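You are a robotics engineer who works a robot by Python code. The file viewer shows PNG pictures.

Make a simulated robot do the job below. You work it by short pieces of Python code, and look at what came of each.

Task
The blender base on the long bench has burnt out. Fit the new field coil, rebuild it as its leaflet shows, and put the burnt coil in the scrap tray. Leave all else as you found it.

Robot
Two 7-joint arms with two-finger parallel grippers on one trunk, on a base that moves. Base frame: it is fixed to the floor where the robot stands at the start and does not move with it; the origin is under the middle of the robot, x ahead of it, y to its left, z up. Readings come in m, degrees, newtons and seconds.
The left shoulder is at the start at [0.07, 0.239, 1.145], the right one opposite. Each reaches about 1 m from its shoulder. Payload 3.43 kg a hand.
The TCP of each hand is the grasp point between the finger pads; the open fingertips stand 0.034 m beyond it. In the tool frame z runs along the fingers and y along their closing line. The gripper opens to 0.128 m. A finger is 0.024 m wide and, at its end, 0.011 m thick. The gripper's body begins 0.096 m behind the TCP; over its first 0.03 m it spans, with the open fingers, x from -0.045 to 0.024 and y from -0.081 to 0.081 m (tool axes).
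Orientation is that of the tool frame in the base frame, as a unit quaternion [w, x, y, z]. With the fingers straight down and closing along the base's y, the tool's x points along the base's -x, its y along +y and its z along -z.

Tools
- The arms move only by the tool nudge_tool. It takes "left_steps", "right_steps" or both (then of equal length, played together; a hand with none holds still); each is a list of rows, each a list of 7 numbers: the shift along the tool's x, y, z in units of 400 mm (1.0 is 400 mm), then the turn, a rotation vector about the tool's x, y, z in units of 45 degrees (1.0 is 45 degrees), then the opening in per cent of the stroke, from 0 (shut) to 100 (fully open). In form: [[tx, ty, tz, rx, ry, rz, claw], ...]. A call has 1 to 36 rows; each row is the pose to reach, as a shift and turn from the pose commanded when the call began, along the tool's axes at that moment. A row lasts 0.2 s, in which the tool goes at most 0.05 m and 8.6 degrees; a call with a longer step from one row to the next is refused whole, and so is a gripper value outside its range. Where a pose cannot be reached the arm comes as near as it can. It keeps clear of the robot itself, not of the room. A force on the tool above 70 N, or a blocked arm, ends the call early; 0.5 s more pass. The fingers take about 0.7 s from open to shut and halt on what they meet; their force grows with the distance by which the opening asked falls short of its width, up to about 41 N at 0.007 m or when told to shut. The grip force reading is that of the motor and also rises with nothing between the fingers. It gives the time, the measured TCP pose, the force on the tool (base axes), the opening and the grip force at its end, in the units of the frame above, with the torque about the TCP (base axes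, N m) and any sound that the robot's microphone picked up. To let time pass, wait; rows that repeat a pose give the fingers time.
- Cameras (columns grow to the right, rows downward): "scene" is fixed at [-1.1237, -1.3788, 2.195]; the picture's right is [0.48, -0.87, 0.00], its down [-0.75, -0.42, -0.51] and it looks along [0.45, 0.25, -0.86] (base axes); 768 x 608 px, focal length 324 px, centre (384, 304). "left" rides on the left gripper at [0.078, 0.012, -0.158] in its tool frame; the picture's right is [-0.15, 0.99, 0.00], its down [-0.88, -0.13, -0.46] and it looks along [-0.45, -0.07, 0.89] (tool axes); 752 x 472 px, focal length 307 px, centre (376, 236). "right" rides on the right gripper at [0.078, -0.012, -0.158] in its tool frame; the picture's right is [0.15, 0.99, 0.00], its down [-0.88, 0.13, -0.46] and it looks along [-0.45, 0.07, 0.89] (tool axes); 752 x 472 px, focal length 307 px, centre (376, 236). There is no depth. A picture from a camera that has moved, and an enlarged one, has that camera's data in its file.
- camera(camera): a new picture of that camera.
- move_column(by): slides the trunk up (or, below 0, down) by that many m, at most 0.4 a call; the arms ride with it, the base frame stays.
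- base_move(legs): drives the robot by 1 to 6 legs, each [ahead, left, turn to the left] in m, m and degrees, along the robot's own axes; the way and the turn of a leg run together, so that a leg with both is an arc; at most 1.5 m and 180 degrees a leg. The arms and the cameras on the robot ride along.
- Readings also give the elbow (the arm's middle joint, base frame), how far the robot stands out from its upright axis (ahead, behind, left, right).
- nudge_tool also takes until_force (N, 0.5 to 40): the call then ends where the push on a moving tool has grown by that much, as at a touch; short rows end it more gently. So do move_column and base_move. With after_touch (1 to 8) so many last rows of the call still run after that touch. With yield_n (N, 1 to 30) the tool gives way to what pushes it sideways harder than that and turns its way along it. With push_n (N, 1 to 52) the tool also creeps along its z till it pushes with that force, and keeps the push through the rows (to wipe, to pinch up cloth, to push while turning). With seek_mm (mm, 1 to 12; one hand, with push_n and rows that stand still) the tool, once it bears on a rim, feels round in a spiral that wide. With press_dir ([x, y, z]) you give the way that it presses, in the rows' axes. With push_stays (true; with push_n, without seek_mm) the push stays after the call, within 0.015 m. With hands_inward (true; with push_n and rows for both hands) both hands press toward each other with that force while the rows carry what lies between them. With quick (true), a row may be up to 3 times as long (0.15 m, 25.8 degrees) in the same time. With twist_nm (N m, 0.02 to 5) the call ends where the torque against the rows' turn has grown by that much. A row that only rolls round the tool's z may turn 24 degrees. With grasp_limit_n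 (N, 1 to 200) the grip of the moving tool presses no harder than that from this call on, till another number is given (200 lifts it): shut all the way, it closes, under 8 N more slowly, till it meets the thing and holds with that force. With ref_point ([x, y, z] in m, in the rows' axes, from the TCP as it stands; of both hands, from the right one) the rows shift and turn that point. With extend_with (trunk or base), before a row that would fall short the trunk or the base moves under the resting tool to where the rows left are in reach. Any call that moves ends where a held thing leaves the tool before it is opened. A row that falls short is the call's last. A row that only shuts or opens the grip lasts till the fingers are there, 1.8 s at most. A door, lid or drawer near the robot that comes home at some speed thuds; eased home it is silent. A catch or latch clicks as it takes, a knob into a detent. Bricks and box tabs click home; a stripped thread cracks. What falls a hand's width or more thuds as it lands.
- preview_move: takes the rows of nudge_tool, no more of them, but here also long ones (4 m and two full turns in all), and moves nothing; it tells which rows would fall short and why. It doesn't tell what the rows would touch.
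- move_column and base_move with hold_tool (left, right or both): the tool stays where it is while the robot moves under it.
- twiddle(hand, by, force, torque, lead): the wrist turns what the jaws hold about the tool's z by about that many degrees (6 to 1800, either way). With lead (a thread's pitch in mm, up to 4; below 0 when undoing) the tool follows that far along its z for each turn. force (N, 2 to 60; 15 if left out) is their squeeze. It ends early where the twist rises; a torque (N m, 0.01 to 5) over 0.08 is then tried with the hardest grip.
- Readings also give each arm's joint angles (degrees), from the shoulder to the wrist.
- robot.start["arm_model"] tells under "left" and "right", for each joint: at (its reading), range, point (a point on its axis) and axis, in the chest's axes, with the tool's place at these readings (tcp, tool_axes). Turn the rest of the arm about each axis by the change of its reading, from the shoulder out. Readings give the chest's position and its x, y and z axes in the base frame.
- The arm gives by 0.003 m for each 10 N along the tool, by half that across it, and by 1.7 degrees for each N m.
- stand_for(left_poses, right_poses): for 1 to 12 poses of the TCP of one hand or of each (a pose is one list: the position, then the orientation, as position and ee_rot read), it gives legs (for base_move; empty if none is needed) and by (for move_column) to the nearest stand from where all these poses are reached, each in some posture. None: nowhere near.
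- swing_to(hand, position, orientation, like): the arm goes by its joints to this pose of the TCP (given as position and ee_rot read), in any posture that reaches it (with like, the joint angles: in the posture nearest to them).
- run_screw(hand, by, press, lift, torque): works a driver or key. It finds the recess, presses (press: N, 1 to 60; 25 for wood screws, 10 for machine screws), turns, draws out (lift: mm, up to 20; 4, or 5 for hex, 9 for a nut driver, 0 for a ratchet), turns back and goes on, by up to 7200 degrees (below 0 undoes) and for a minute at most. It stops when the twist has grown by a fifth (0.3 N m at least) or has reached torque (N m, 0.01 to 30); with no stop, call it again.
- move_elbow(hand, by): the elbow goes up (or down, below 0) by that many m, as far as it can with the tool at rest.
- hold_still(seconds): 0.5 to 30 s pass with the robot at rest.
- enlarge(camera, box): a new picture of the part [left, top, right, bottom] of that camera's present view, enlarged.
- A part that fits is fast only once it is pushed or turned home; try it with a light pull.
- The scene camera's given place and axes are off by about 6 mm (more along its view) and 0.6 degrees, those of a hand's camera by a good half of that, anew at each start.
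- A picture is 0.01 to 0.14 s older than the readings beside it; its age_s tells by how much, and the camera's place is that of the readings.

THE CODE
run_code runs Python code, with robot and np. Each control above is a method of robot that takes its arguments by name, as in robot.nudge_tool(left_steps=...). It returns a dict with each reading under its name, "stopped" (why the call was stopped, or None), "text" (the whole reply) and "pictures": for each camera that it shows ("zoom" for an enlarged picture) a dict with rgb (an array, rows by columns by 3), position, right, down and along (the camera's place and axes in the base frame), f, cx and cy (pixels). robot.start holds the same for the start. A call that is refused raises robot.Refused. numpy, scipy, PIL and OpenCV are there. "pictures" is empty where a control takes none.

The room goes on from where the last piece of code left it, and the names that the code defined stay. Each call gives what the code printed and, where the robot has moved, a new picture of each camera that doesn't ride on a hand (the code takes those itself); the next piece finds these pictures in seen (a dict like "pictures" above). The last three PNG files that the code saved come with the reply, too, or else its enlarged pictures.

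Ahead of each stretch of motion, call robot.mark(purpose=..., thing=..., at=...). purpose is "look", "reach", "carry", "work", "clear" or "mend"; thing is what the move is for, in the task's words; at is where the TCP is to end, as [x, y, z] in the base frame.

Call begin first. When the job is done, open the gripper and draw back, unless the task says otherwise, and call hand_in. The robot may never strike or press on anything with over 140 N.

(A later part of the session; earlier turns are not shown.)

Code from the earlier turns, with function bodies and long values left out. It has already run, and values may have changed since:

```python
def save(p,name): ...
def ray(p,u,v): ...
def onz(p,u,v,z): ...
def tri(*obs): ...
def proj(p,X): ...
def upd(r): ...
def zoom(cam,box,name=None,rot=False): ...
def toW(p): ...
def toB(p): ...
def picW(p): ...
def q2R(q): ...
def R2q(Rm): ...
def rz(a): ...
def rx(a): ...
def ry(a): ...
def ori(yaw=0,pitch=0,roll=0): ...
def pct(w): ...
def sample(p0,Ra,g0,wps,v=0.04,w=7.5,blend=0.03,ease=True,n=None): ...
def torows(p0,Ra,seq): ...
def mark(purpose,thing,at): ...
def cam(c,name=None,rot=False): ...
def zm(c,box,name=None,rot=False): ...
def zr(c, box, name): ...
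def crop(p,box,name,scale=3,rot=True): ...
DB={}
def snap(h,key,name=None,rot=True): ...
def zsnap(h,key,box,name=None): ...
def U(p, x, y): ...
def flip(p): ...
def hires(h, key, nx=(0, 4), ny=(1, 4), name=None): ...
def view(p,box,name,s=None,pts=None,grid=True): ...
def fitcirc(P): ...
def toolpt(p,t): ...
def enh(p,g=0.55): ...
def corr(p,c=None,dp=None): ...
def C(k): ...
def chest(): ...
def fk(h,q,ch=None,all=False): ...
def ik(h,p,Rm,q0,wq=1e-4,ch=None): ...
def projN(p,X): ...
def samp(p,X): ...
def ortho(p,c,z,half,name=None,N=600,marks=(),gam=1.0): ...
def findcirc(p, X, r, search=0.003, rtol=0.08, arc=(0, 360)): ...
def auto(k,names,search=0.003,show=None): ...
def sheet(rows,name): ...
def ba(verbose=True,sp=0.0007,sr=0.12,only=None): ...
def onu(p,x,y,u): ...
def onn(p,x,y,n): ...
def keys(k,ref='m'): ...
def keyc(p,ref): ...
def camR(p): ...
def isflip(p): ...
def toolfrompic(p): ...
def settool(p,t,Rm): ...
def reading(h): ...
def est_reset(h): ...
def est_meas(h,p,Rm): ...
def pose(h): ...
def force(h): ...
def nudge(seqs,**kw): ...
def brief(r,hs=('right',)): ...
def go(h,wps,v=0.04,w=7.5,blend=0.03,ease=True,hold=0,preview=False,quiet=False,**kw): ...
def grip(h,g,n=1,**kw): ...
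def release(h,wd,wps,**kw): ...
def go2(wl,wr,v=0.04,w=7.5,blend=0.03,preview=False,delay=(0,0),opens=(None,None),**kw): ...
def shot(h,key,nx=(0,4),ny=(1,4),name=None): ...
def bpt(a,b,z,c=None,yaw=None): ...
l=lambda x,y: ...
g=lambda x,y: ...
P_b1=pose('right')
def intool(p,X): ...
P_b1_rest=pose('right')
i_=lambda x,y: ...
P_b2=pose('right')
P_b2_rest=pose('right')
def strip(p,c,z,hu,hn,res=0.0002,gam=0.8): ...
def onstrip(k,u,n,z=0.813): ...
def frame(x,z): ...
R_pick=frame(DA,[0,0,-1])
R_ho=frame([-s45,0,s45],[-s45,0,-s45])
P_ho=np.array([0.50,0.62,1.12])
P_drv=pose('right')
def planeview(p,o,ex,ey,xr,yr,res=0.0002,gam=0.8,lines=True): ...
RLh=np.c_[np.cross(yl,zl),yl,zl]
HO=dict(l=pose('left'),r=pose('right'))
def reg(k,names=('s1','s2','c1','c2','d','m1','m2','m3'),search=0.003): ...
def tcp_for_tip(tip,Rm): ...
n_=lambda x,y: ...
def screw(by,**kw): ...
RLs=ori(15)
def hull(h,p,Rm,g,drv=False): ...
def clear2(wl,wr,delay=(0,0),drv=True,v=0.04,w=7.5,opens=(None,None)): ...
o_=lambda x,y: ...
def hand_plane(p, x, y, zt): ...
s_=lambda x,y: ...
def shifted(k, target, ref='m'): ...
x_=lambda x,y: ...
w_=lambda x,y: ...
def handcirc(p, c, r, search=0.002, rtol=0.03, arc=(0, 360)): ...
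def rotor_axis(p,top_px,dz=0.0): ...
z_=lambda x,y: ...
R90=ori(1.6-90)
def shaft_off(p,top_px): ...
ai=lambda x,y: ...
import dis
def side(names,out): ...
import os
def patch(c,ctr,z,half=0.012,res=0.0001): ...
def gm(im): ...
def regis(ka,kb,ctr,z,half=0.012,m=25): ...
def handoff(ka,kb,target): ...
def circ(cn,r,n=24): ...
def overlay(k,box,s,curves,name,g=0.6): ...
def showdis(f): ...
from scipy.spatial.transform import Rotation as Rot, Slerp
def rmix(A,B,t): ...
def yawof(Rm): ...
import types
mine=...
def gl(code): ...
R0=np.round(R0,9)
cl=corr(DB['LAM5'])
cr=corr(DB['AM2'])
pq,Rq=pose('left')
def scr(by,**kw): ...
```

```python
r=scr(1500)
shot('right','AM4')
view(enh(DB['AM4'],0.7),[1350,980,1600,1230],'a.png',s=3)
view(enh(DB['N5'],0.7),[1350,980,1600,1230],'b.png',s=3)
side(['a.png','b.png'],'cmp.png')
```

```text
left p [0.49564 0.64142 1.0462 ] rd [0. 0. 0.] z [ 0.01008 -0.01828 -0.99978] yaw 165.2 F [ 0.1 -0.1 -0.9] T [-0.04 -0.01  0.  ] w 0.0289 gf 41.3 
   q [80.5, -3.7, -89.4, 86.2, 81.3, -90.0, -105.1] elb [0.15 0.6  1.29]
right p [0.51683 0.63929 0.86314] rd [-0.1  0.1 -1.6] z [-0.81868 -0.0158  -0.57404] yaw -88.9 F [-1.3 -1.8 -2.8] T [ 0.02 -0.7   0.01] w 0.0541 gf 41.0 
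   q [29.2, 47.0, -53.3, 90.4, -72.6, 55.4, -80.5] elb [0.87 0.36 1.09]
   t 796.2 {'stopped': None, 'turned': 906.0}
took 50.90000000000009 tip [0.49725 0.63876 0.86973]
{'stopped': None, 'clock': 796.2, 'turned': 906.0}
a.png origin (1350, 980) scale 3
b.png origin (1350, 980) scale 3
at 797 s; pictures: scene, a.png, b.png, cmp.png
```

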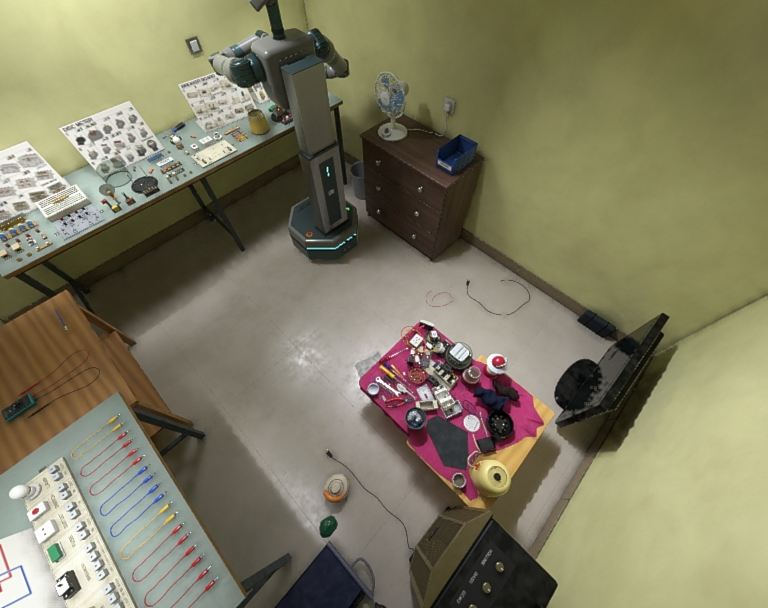

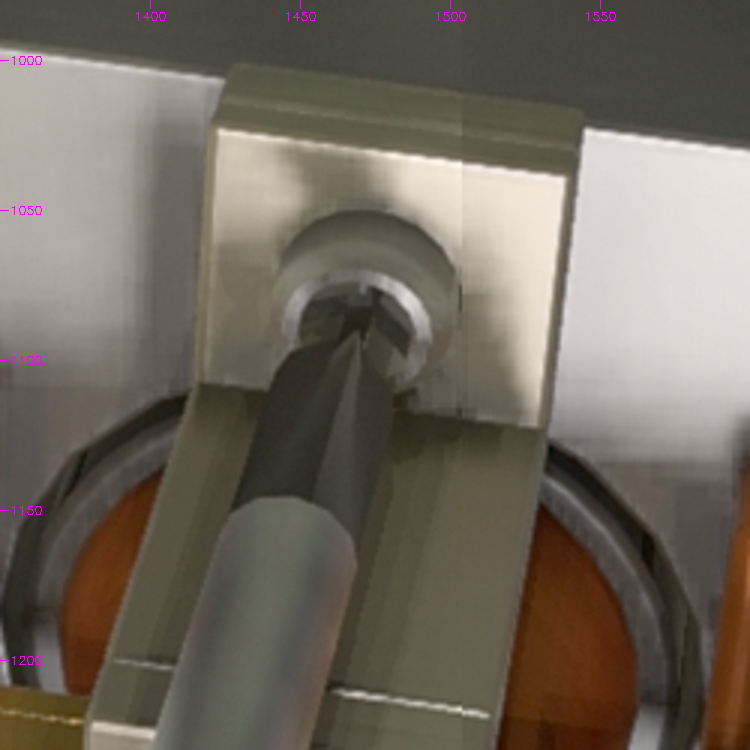

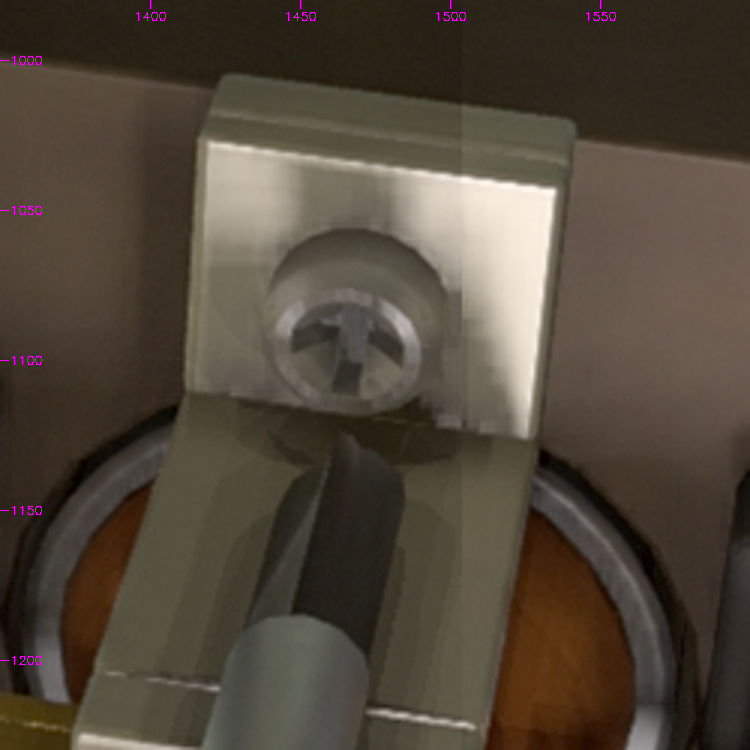

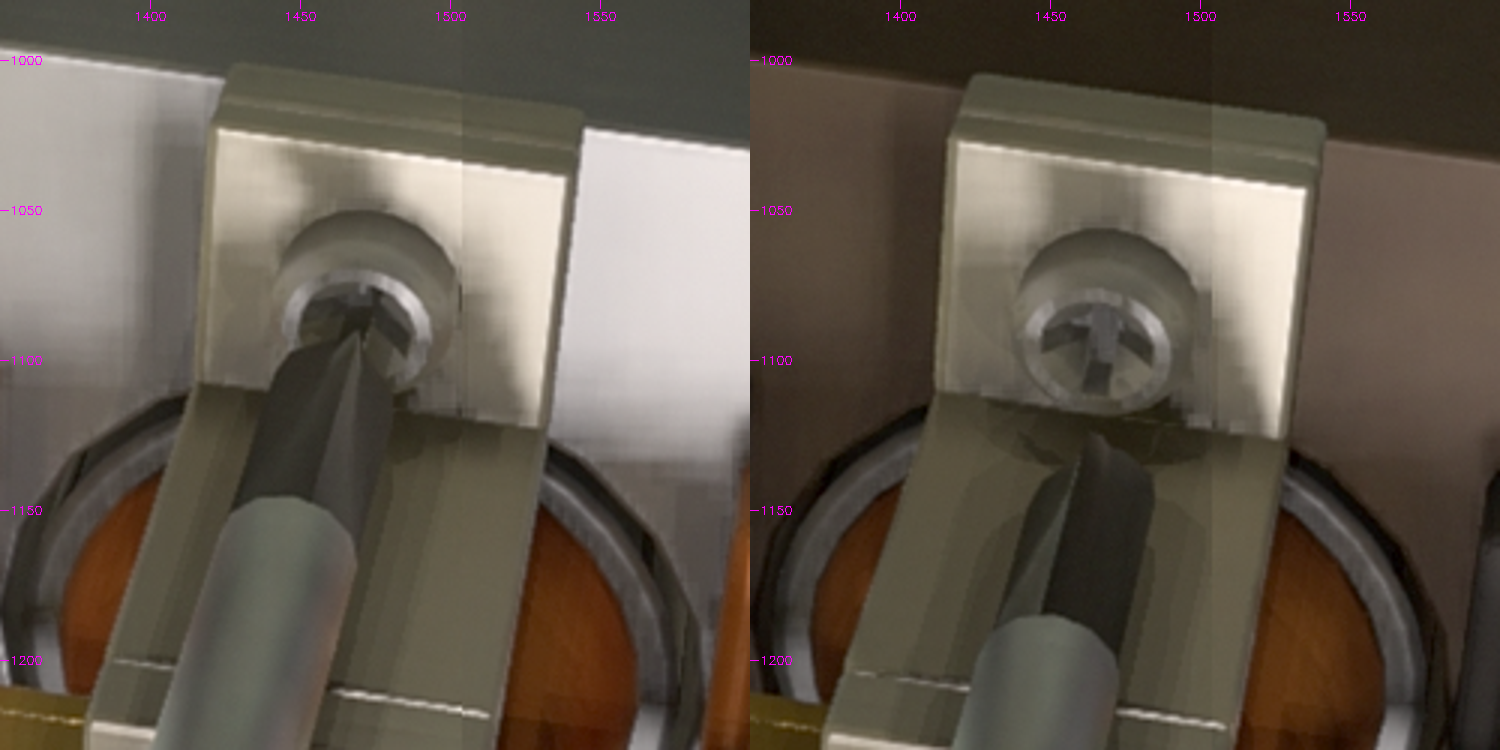

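```python
r=scr(540)
shot('right','AM5')
view(enh(DB['AM5'],0.7),[1350,980,1600,1230],'a.png',s=3)
```

```text
left p [0.49578 0.64167 1.0422 ] rd [0. 0. 0.] z [ 0.0128  -0.00016 -0.99992] yaw -30.1 F [ 0.4 -0.8  1.7] T [-0.13  0.09 -0.04] w 0.0289 gf 40.8 
   q [74.4, -4.1, -81.9, 86.8, 73.7, -97.3, 58.6] elb [0.16 0.6  1.24]
right p [0.517   0.63943 0.86289] rd [-0.7 -0.4 -1.5] z [-0.81785 -0.01571 -0.57521] yaw -88.9 F [ 1.4 -1.2 -0.8] T [ 0.04 -0.48  0.12] w 0.0539 gf 41.5 
   q [29.4, 47.2, -53.3, 90.8, -72.4, 55.6, -80.2] elb [0.87 0.36 1.09]
   t 803.6 {'stopped': 'the twist has grown', 'turned': 4.0}
took 7.399999999999977 tip [0.49805 0.64106 0.86571]
{'stopped': 'the twist has grown', 'clock': 803.6, 'turned': 4.0}
a.png origin (1350, 980) scale 3
at 804 s; pictures: scene, a.png
```

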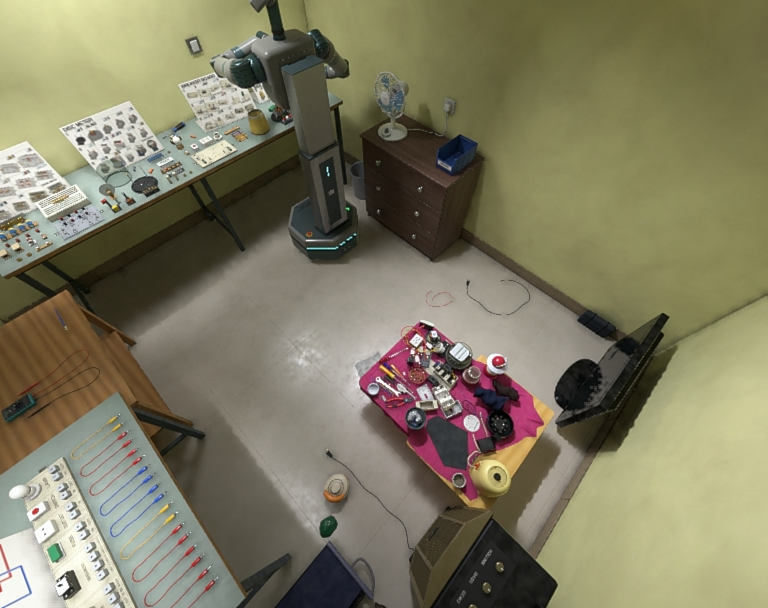

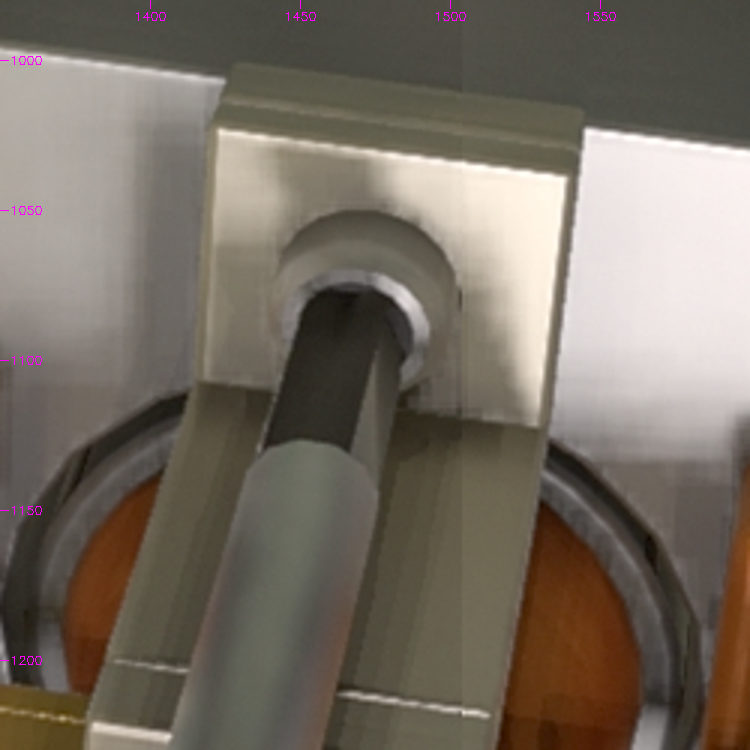

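```python
print(HO, RLh, R_ho, P_ho, P_drv, R_pick, sep='\n')
pl,Rl_=pose('left'); prr,Rr_=pose('right')
PL=HO['l'][0].copy(); RLH=HO['l'][1]; PR=HO['r'][0].copy(); RRH=HO['r'][1]
zl=RLH[:,2]; zr_=RRH[:,2]
wl=[dict(p=pl+np.array([-0.0002,0,0.012]),v=0.008),
    dict(p=np.array([0.497,0.640,1.142]),R=rmix(Rl_,RLH,0.0)@Rot.from_rotvec([0,0,0]).as_matrix(),v=0.035),
    dict(p=PL,R=RLH)]
print(np.degrees(Rot.from_matrix(Rl_.T@RLH).as_rotvec()), np.degrees(Rot.from_matrix(Rr_.T@RRH).as_rotvec()))
```

```text
{'l': (array([0.44475, 0.6192 , 1.14182]), array([[ 0.14217, -0.69697,  0.70286],
       [-0.98016, -0.19818,  0.00174],
       [ 0.13808, -0.68917, -0.71133]])), 'r': (array([0.5016 , 0.61913, 1.11948]), array([[-0.70558,  0.00319, -0.70863],
       [ 0.00101,  0.99999,  0.0035 ],
       [ 0.70863,  0.00176, -0.70557]]))}
[[ 0.14085 -0.69469  0.70538]
 [-0.9805  -0.19652  0.00225]
 [ 0.13706 -0.69194 -0.70883]]
[[-0.70711  0.      -0.70711]
 [ 0.       1.       0.     ]
 [ 0.70711  0.      -0.70711]]
[0.5  0.62 1.12]
(array([0.61506, 0.82769, 0.83728]), array([[ 0.99412,  0.0823 ,  0.07033],
       [ 0.08203, -0.99661,  0.00667],
       [ 0.07064, -0.00086, -0.9975 ]]))
[[ 0.99399  0.08142  0.07313]
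 [ 0.0812  -0.99668  0.00597]
 [ 0.07338 -0.      -0.9973 ]]
[ 44.2512   -7.36153 -39.42883] [-1.0459  -9.73266  0.78241]
at 804 s; pictures: none, as the robot has not moved
```

```python
wl=[dict(p=pl+np.array([-0.0002,0,0.012]),v=0.008),
    dict(p=np.array([0.497,0.640,1.145]),R=ori(-5),v=0.035),
    dict(p=PL,R=RLH,v=0.03)]
zh=Rr_[:,2]
wr=[dict(p=prr-0.075*zh,v=0.025),
    dict(p=np.array([0.635,0.630,1.03]),R=rmix(Rr_,RRH,0.4),g=pct(0.056)),
    dict(p=PR-0.10*zr_+np.array([0.01,0,-0.01]),R=RRH,g=pct(0.050)),
    dict(p=PR-0.042*zr_,R=RRH,v=0.025)]
clear2(wl,wr,delay=(0,5),opens=(None,0.066))
go2(wl,wr,delay=(0,5),opens=(None,0.066),preview=True,blend=0.02)
```

```text
[0.024, 0.025, 0.028, 0.039, 0.052, 0.063, 0.076, 0.079, 0.074, 0.068, 0.053, 0.04, 0.037, 0.039, 0.051, 0.067, 0.073, 0.063, 0.046, 0.029, 0.024]
20 every row is in reach
at 804 s; pictures: scene
```

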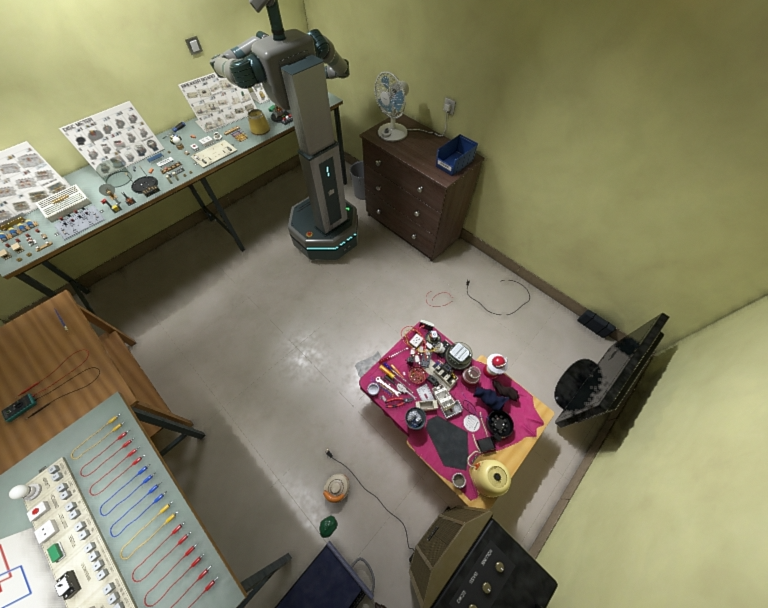

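```python
mark('carry','screwdriver',PL)
r=go2(wl,wr,delay=(0,5),opens=(None,0.066),blend=0.02)
shot('right','AN'); shot('left','LAN')
view(enh(DB['AN'],0.7),[1100,700,1900,1500],'a.png',s=0.9)
view(enh(DB['M3'],0.7),[1100,700,1900,1500],'b.png',s=0.9)
side(['a.png','b.png'],'cmp.png')
view(enh(DB['LAN'],0.7),[1200,800,1800,1400],'a.png',s=1.2)
view(enh(DB['LM3'],0.7),[1200,800,1800,1400],'b.png',s=1.2)
side(['a.png','b.png'],'cmp2.png')
os.remove('a.png');os.remove('b.png')
print(pose('left'),pose('right'),DB['M3']['tool'])
```

```text
left p [0.44563 0.61702 1.14211] rd [ 0.3 -0.7  0.1] z [ 0.70097  0.01588 -0.71301] yaw 17.2 F [ 0.   0.9 -0.1] T [-0.01  0.04  0.  ] w 0.0289 gf 40.4 
   q [64.1, 20.9, -64.9, 117.1, 74.6, -69.0, 100.1] elb [-0.03  0.56  1.18]
right p [0.53186 0.61955 1.15144] rd [0.2 0.2 1. ] z [-0.71088  0.00249 -0.70331] yaw -90.1 F [-0.1 -0.1 -0.1] T [-0.03 -0.01 -0.01] w 0.0507 gf 0.0 
   q [52.9, 60.3, -47.4, 120.1, -73.3, 70.1, -39.2] elb [0.94 0.39 1.23]
   t 808.1 {'stopped': None}
a.png origin (1100, 700) scale 0.9
b.png origin (1100, 700) scale 0.9
a.png origin (1200, 800) scale 1.2
b.png origin (1200, 800) scale 1.2
(array([0.44488, 0.61694, 1.14198]), array([[ 0.16607, -0.69387,  0.70069],
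       [-0.97638, -0.21531,  0.01819],
       [ 0.13825, -0.68716, -0.71323]])) (array([0.53189, 0.61982, 1.15086]), array([[-0.70311,  0.00222, -0.71108],
       [ 0.00069,  1.     ,  0.00244],
       [ 0.71108,  0.00122, -0.70311]])) (array([0.54049, 0.61915, 1.14389]), array([[-0.70612,  0.00342, -0.70809],
       [ 0.00047,  0.99999,  0.00436],
       [ 0.70809,  0.00275, -0.70611]]))
at 808 s; pictures: scene, cmp.png, cmp2.png
```

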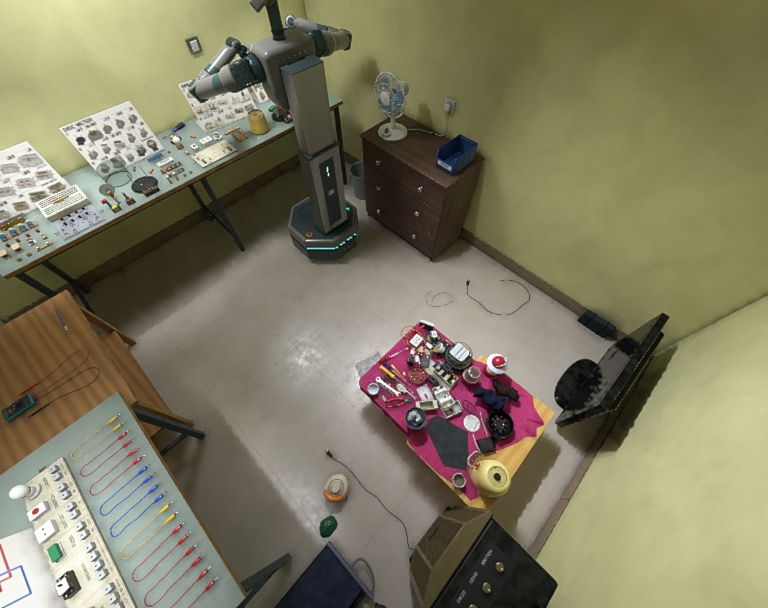

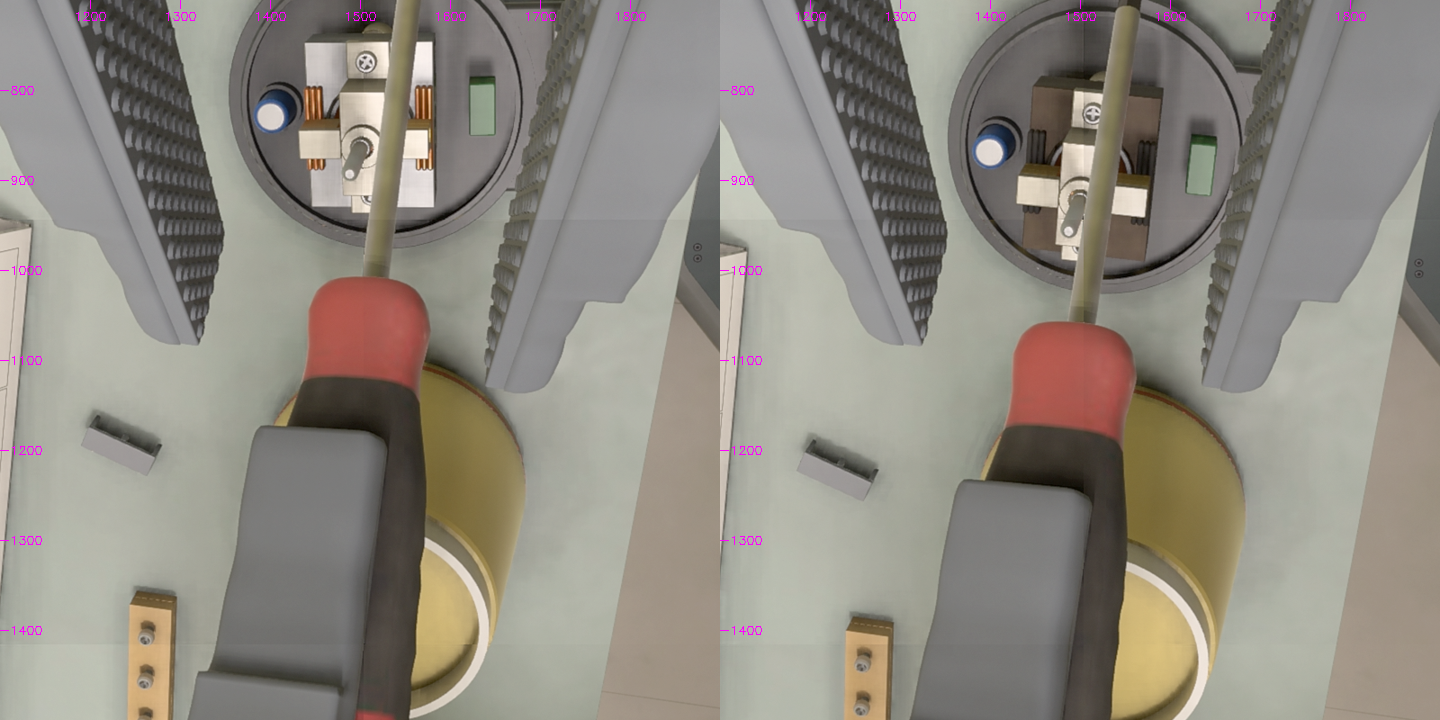

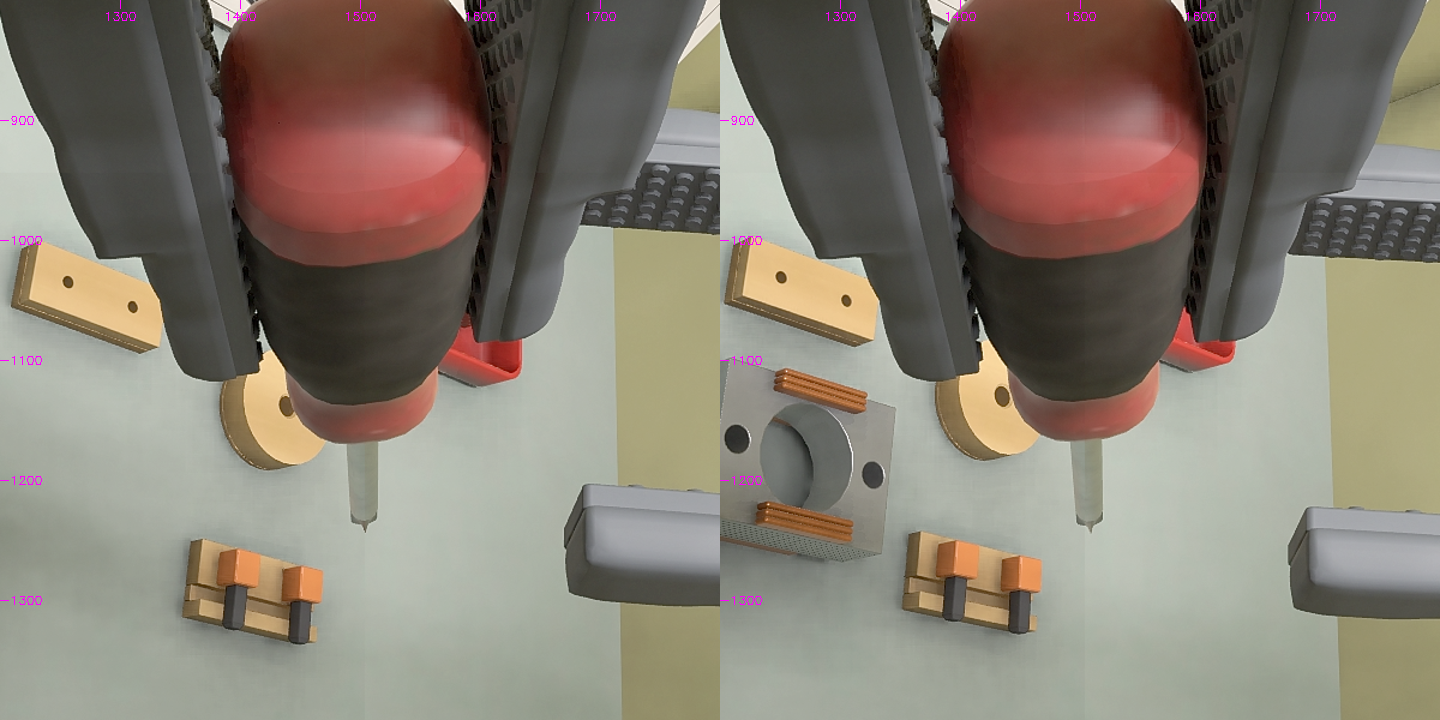

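```python
ortho(corr(DB['AN']),np.array([0.4676,0.6384]),0.859,0.09,'a.png',N=700)
ortho(corr(DB['M3']),np.array([0.4676,0.6384]),0.859,0.09,'b.png',N=700)
side(['a.png','b.png'],'cmp.png')
view(enh(DB['AN'],0.7),[1340,660,1720,1000],'r.png',s=2.5)
os.remove('a.png');os.remove('b.png')
```

```text
r.png origin (1340, 660) scale 2.5
at 808 s; pictures: cmp.png, r.png
```

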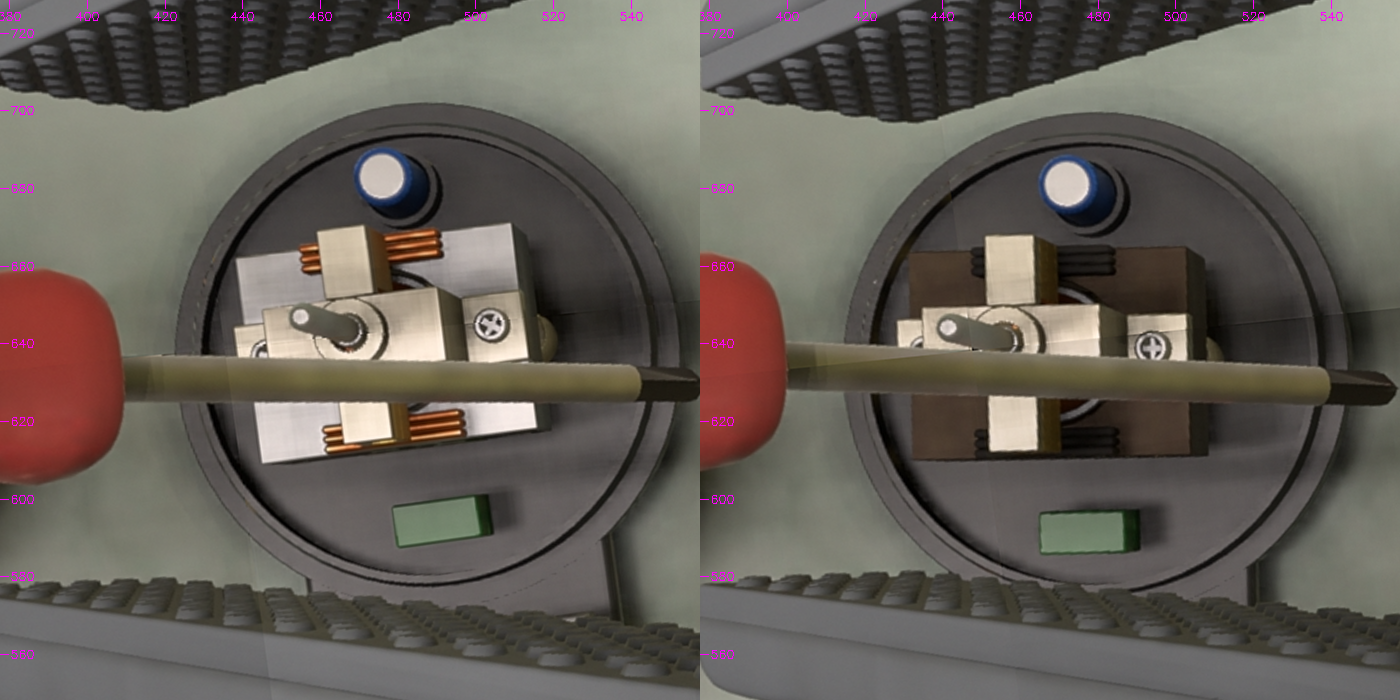

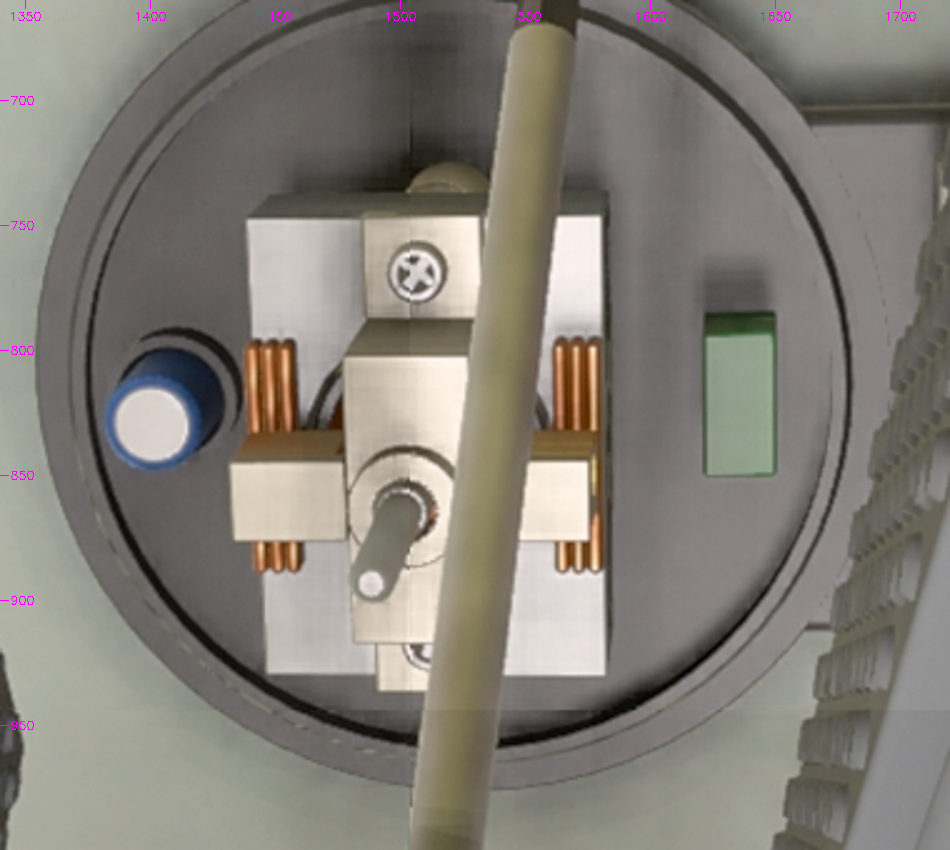

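```python
mark('reach','screwdriver',PR)
r=go2([dict(p=PL,R=RLH,v=0.002)],[dict(p=PR,R=RRH,v=0.018)])
r=grip('right',0)
brief(r,('left','right'))
shot('right','AN1')
view(enh(DB['AN1'],0.7),[1100,700,1900,1500],'a.png',s=0.9)
view(enh(DB['M2'],0.7),[1100,700,1900,1500],'b.png',s=0.9)
side(['a.png','b.png'],'cmp.png')
os.remove('a.png');os.remove('b.png')
```

```text
left p [0.44527 0.61867 1.14207] rd [ 1.1 -1.1  0.5] z [ 0.70335  0.00503 -0.71083] yaw 16.0 F [-0.1  0.1 -1. ] T [-0.    0.01 -0.02] w 0.0289 gf 40.5 
   q [64.0, 21.0, -64.8, 116.5, 75.4, -68.7, 98.3] elb [-0.03  0.56  1.18]
right p [0.50171 0.61872 1.11949] rd [ 0.2 -0.8  0. ] z [-0.7089   0.00456 -0.7053 ] yaw -90.2 F [-0.1 -0.1 -1.1] T [ 0.01 -0.04  0.03] w 0.0507 gf 0.0 
   q [51.0, 56.8, -50.0, 121.0, -79.3, 67.5, -36.8] elb [0.92 0.4  1.21]
   t 809.4 {'stopped': None}
right p [0.50167 0.61835 1.11941] rd [-0.1 -1.  -0.2] z [-0.7089   0.00402 -0.7053 ] yaw -90.1 F [-0.6 -0.5 -0.1] T [0.05 0.   0.08] w 0.027 gf 41.2 
   q [50.9, 56.7, -50.1, 121.0, -79.2, 67.5, -36.9] elb [0.92 0.4  1.21]
   t 809.9 {'stopped': None, 'left_mean force': [-0.33, 0.75, -0.86], 'right_mean force': [0.3, -1.03, 0.29]}
left p [0.44553 0.61847 1.14222] rd [ 0.6 -0.5  0.4] z [ 0.70358  0.00642 -0.71058] yaw 16.0 F [-0.   1.9 -0.9] T [-0.02  0.09  0.02] w 0.0289 gf 40.8 
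   q [64.0, 21.0, -64.8, 116.4, 75.5, -68.7, 98.2] elb [-0.03  0.56  1.18]
right p [0.50167 0.61835 1.11941] rd [-0.1 -1.  -0.2] z [-0.7089   0.00402 -0.7053 ] yaw -90.1 F [-0.6 -0.5 -0.1] T [0.05 0.   0.08] w 0.027 gf 41.2 
   q [50.9, 56.7, -50.1, 121.0, -79.2, 67.5, -36.9] elb [0.92 0.4  1.21]
   t 809.9 {'stopped': None, 'left_mean force': [-0.33, 0.75, -0.86], 'right_mean force': [0.3, -1.03, 0.29]}
a.png origin (1100, 700) scale 0.9
b.png origin (1100, 700) scale 0.9
at 810 s; pictures: scene, cmp.png
```

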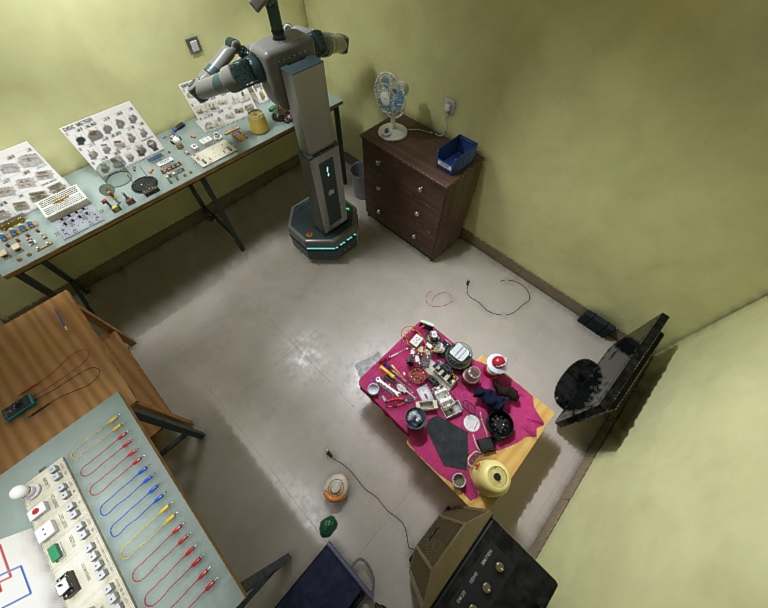

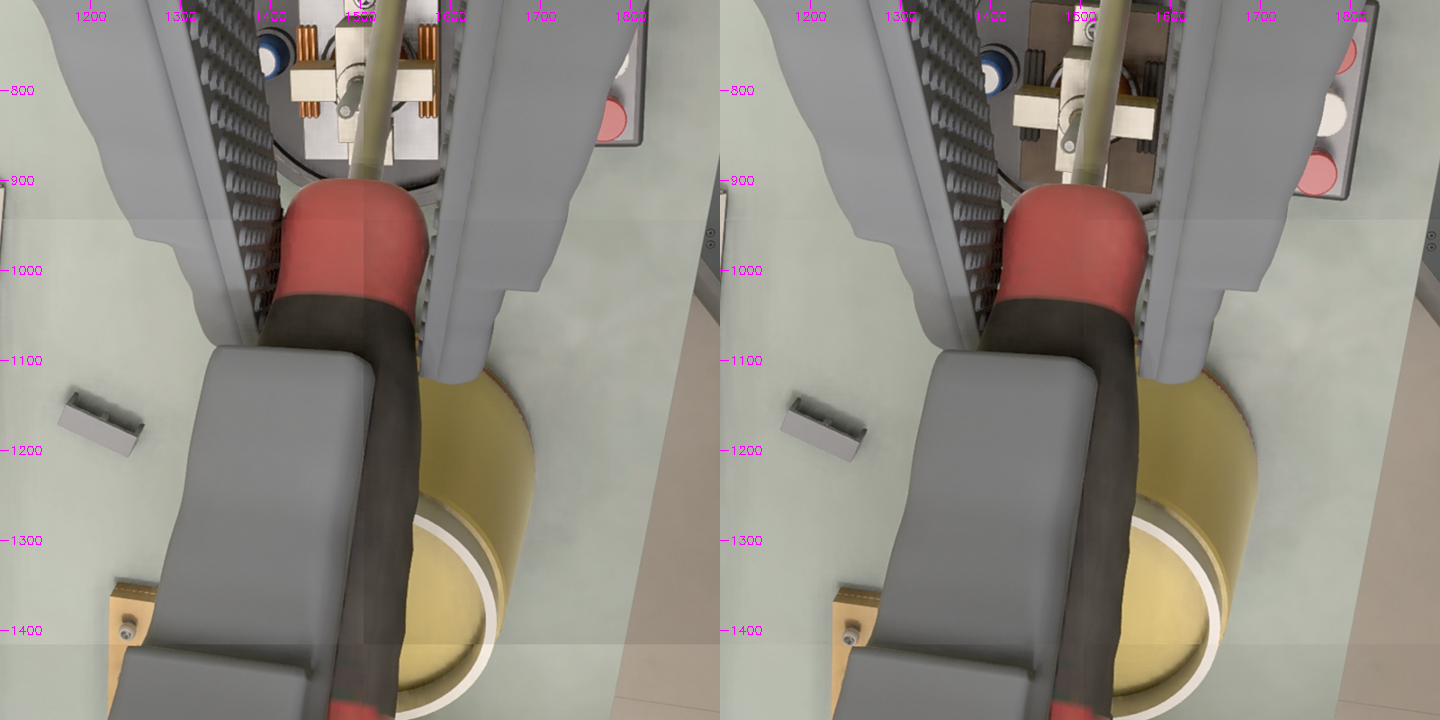

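```python
pl,Rl_=pose('left')
wl=[dict(p=pl-0.085*Rl_[:,2],v=0.03),dict(p=np.array([0.30,0.614,1.14]),R=rmix(Rl_,ori(0),0.7),g=pct(0.09)),dict(p=np.array([0.2743,0.6122,1.01]),R=ori(0),g=pct(0.122),v=0.03)]
Pd,Rdv=P_drv
wr=[dict(p=np.array([0.56,0.66,1.09]),R=ry(15)@ori(-150)),dict(p=np.array([0.60,0.76,1.02]),R=ori(-222)),dict(p=Pd+np.array([-0.002,-0.004,0.07]),R=Rdv),dict(p=Pd+np.array([0,0,0.012]),R=Rdv,v=0.03)]
print((ry(15)@ori(-150))[:,2])
clear2(wl,wr,delay=(0,6),opens=(0.05,None),drv=False,w=8.2)
go2(wl,wr,delay=(0,6),opens=(0.05,None),preview=True,w=8.2,blend=0.03)
```

```text
[-0.25882  0.      -0.96593]
[0.012, 0.021, 0.047, 0.074, 0.091, 0.093, 0.094, 0.101, 0.11, 0.118, 0.128, 0.137, 0.136, 0.14, 0.145, 0.138, 0.136, 0.134, 0.135, 0.138, 0.145, 0.155, 0.167, 0.182, 0.196, 0.212, 0.218, 0.223, 0.228, 0.229, 0.237, 0.239, 0.24]
32 every row is in reach
at 810 s; pictures: scene
```

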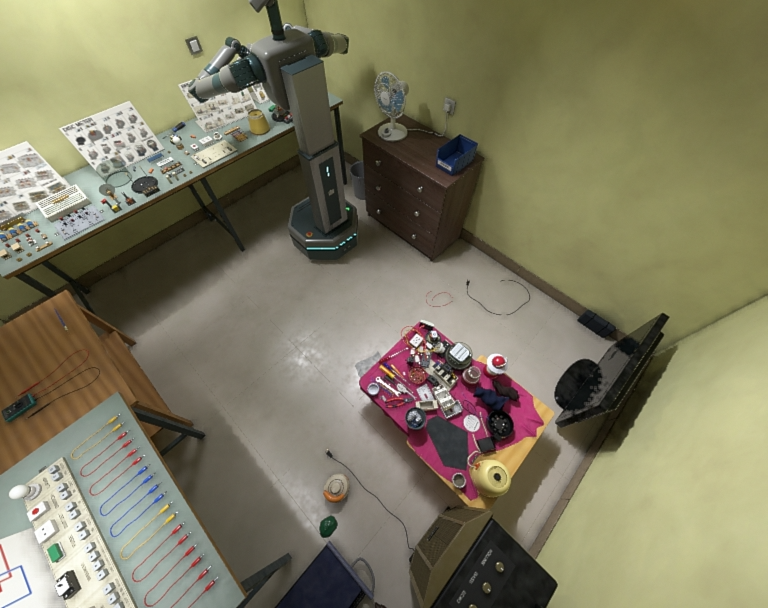

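```python
mark('carry','screwdriver',Pd)
r=go2(wl,wr,delay=(0,6),opens=(0.05,None),w=8.2,blend=0.03)
shot('right','AO')
view(enh(DB['AO'],0.7),[1000,500,2000,1700],'a.png',s=0.65)
view(enh(DB['K1'],0.7),[1000,500,2000,1700],'b.png',s=0.65)
side(['a.png','b.png'],'cmp.png')
os.remove('a.png');os.remove('b.png')
print(pose('right'))
```

```text
left p [0.27379 0.61139 1.0087 ] rd [-0.2 -0.2 -0.4] z [-0.00095 -0.00126 -1.     ] yaw 0.2 F [-0.6  0.3 -0.7] T [ 0.   -0.01  0.05] w 0.1218 gf 0.0 
   q [70.9, 25.5, -83.9, 115.6, 73.2, -95.3, 88.4] elb [-0.06  0.56  1.23]
right p [0.61512 0.82788 0.85043] rd [0.  0.  0.1] z [ 0.07412  0.00528 -0.99724] yaw 94.5 F [ 0.2 -0.3  0.6] T [-0.01 -0.01 -0.01] w 0.0269 gf 41.1 
   q [56.7, 27.7, -66.3, 63.4, -122.9, 84.3, 117.5] elb [0.75 0.52 1.14]
   t 817.6 {'stopped': None}
a.png origin (1000, 500) scale 0.65
b.png origin (1000, 500) scale 0.65
(array([0.61496, 0.8276 , 0.84982]), array([[ 0.99418,  0.07855,  0.07366],
       [ 0.07832, -0.99691,  0.00598],
       [ 0.0739 , -0.00018, -0.99727]]))
at 818 s; pictures: scene, cmp.png
```

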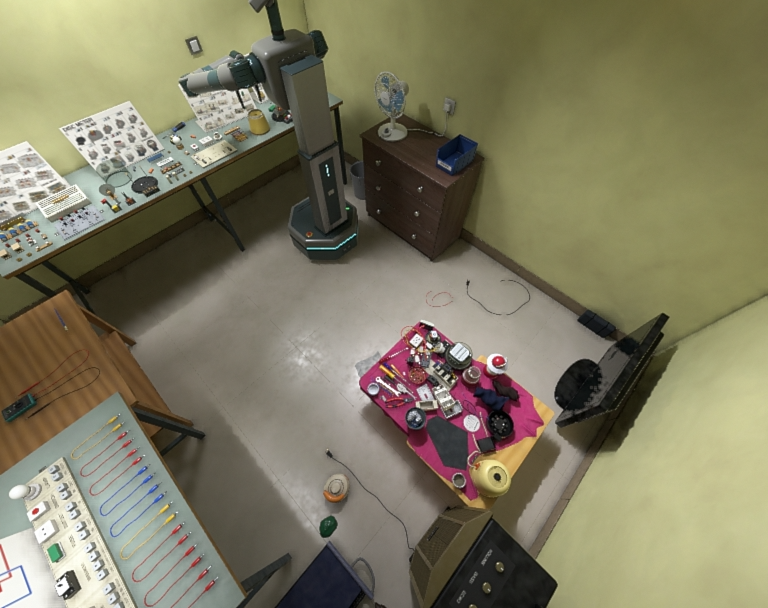

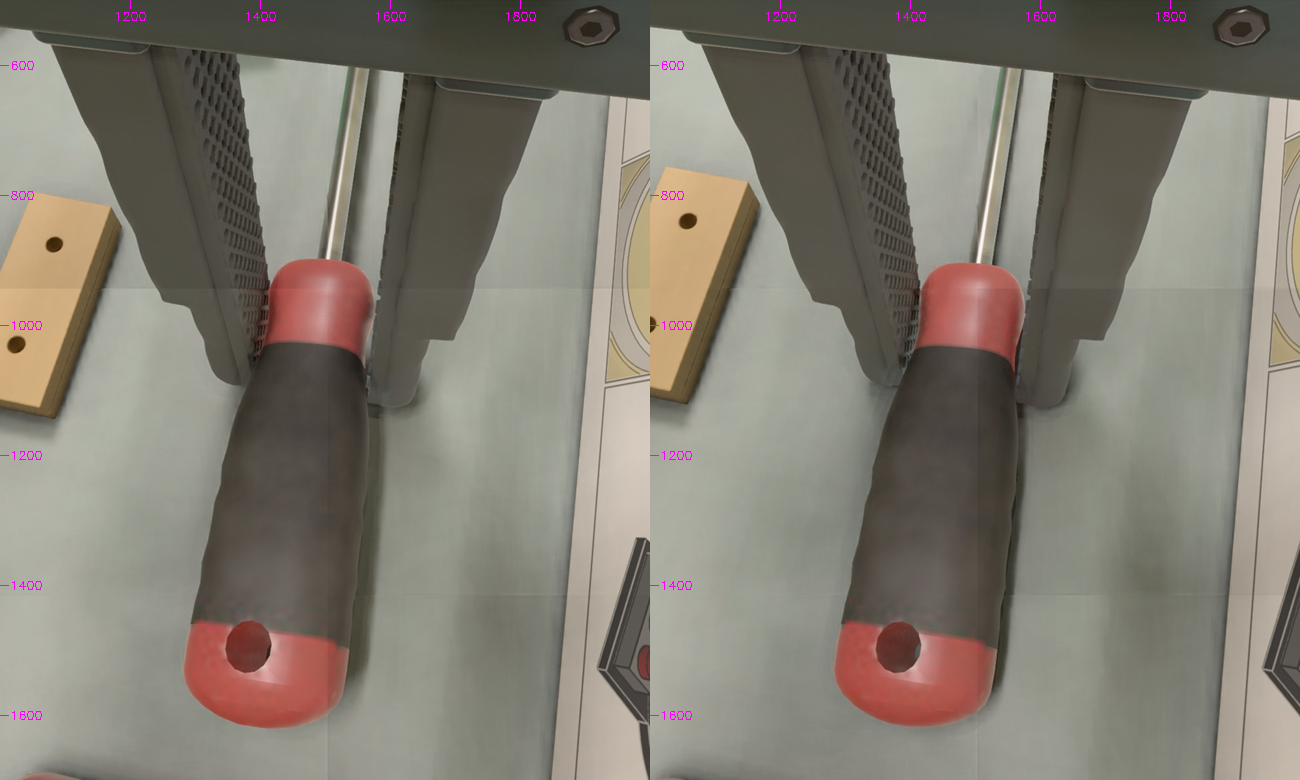

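```python
r=go('right',[dict(p=Pd+np.array([0,0,-0.002]),R=Rdv,v=0.004)],until_force=3)
pq,Rq=pose('right')
print(P_b1_rest,P_b2_rest,P_b1,P_b2,sep='\n')
assert pq[2]<0.841
Pb,Rb_=P_b2_rest
mark('clear','screwdriver',pq+np.array([0,0,0.05]))
r=release('right',0.044,[dict(p=pq+np.array([-0.002,0,0.045]),v=0.02),dict(p=np.array([0.66,0.76,0.92]),R=ori(-228),g=pct(0.03)),dict(p=Pb+np.array([0,0.003,0.06]),R=Rb_,g=pct(0.021)),dict(p=Pb+np.array([0,0,0.022]),R=Rb_,v=0.02)],blend=0.02,w=8)
mark('reach','rear brush',Pb)
shot('right','AP'); shot('left','LAP')
view(enh(DB['AP'],0.7),[1300,800,1700,1200],'r.png',s=2)
view(enh(DB['LAP'],0.7),[1900,600,2900,1500],'l.png')
print(pose('right'))
```

```text
right p [0.61508 0.8274  0.83497] rd [ 0.  -0.5 -0.6] z [ 0.07167  0.00618 -0.99741] yaw 94.7 F [0.5 0.3 0.3] T [-0.03 -0.01 -0.01] w 0.0269 gf 41.1 
   q [56.0, 26.9, -66.6, 61.2, -123.3, 82.7, 116.6] elb [0.74 0.52 1.14]
   t 819.3 {'stopped': None}
(array([0.69733, 0.67206, 0.8439 ]), array([[-0.01767,  0.99984, -0.00039],
       [ 0.99984,  0.01767, -0.00053],
       [-0.00052, -0.0004 , -1.     ]]))
(array([0.7302 , 0.67262, 0.84409]), array([[-0.01765,  0.99984,  0.00036],
       [ 0.99984,  0.01765,  0.00049],
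       [ 0.00048,  0.00037, -1.     ]]))
(array([0.46783, 0.59656, 0.90529]), array([[ 0.01793, -0.99984,  0.0006 ],
       [-0.99984, -0.01793,  0.00006],
       [-0.00005, -0.0006 , -1.     ]]))
(array([0.46543, 0.68041, 0.90653]), array([[-0.0207 ,  0.99978, -0.00177],
       [ 0.99979,  0.02069, -0.00097],
       [-0.00093, -0.00179, -1.     ]]))
right p [0.73045 0.67134 0.86568] rd [ 0.  -0.2 -0.1] z [-0.00287  0.0022  -0.99999] yaw -179.0 F [ 0.2 -0.3  0.5] T [ 0.   -0.04 -0.04] w 0.0215 gf 0.0 
   q [50.3, 56.4, -71.9, 96.3, -113.1, 76.6, 38.3] elb [0.91 0.39 1.19]
   t 823.9 {'stopped': None}
r.png origin (1300, 800) scale 2
l.png origin (1900, 600) scale 0.8888888888888888
(array([0.73096, 0.67181, 0.86533]), array([[-0.01762,  0.99984, -0.00312],
       [ 0.99984,  0.01763,  0.00236],
       [ 0.00242, -0.00308, -0.99999]]))
at 824 s; pictures: scene, r.png, l.png
```

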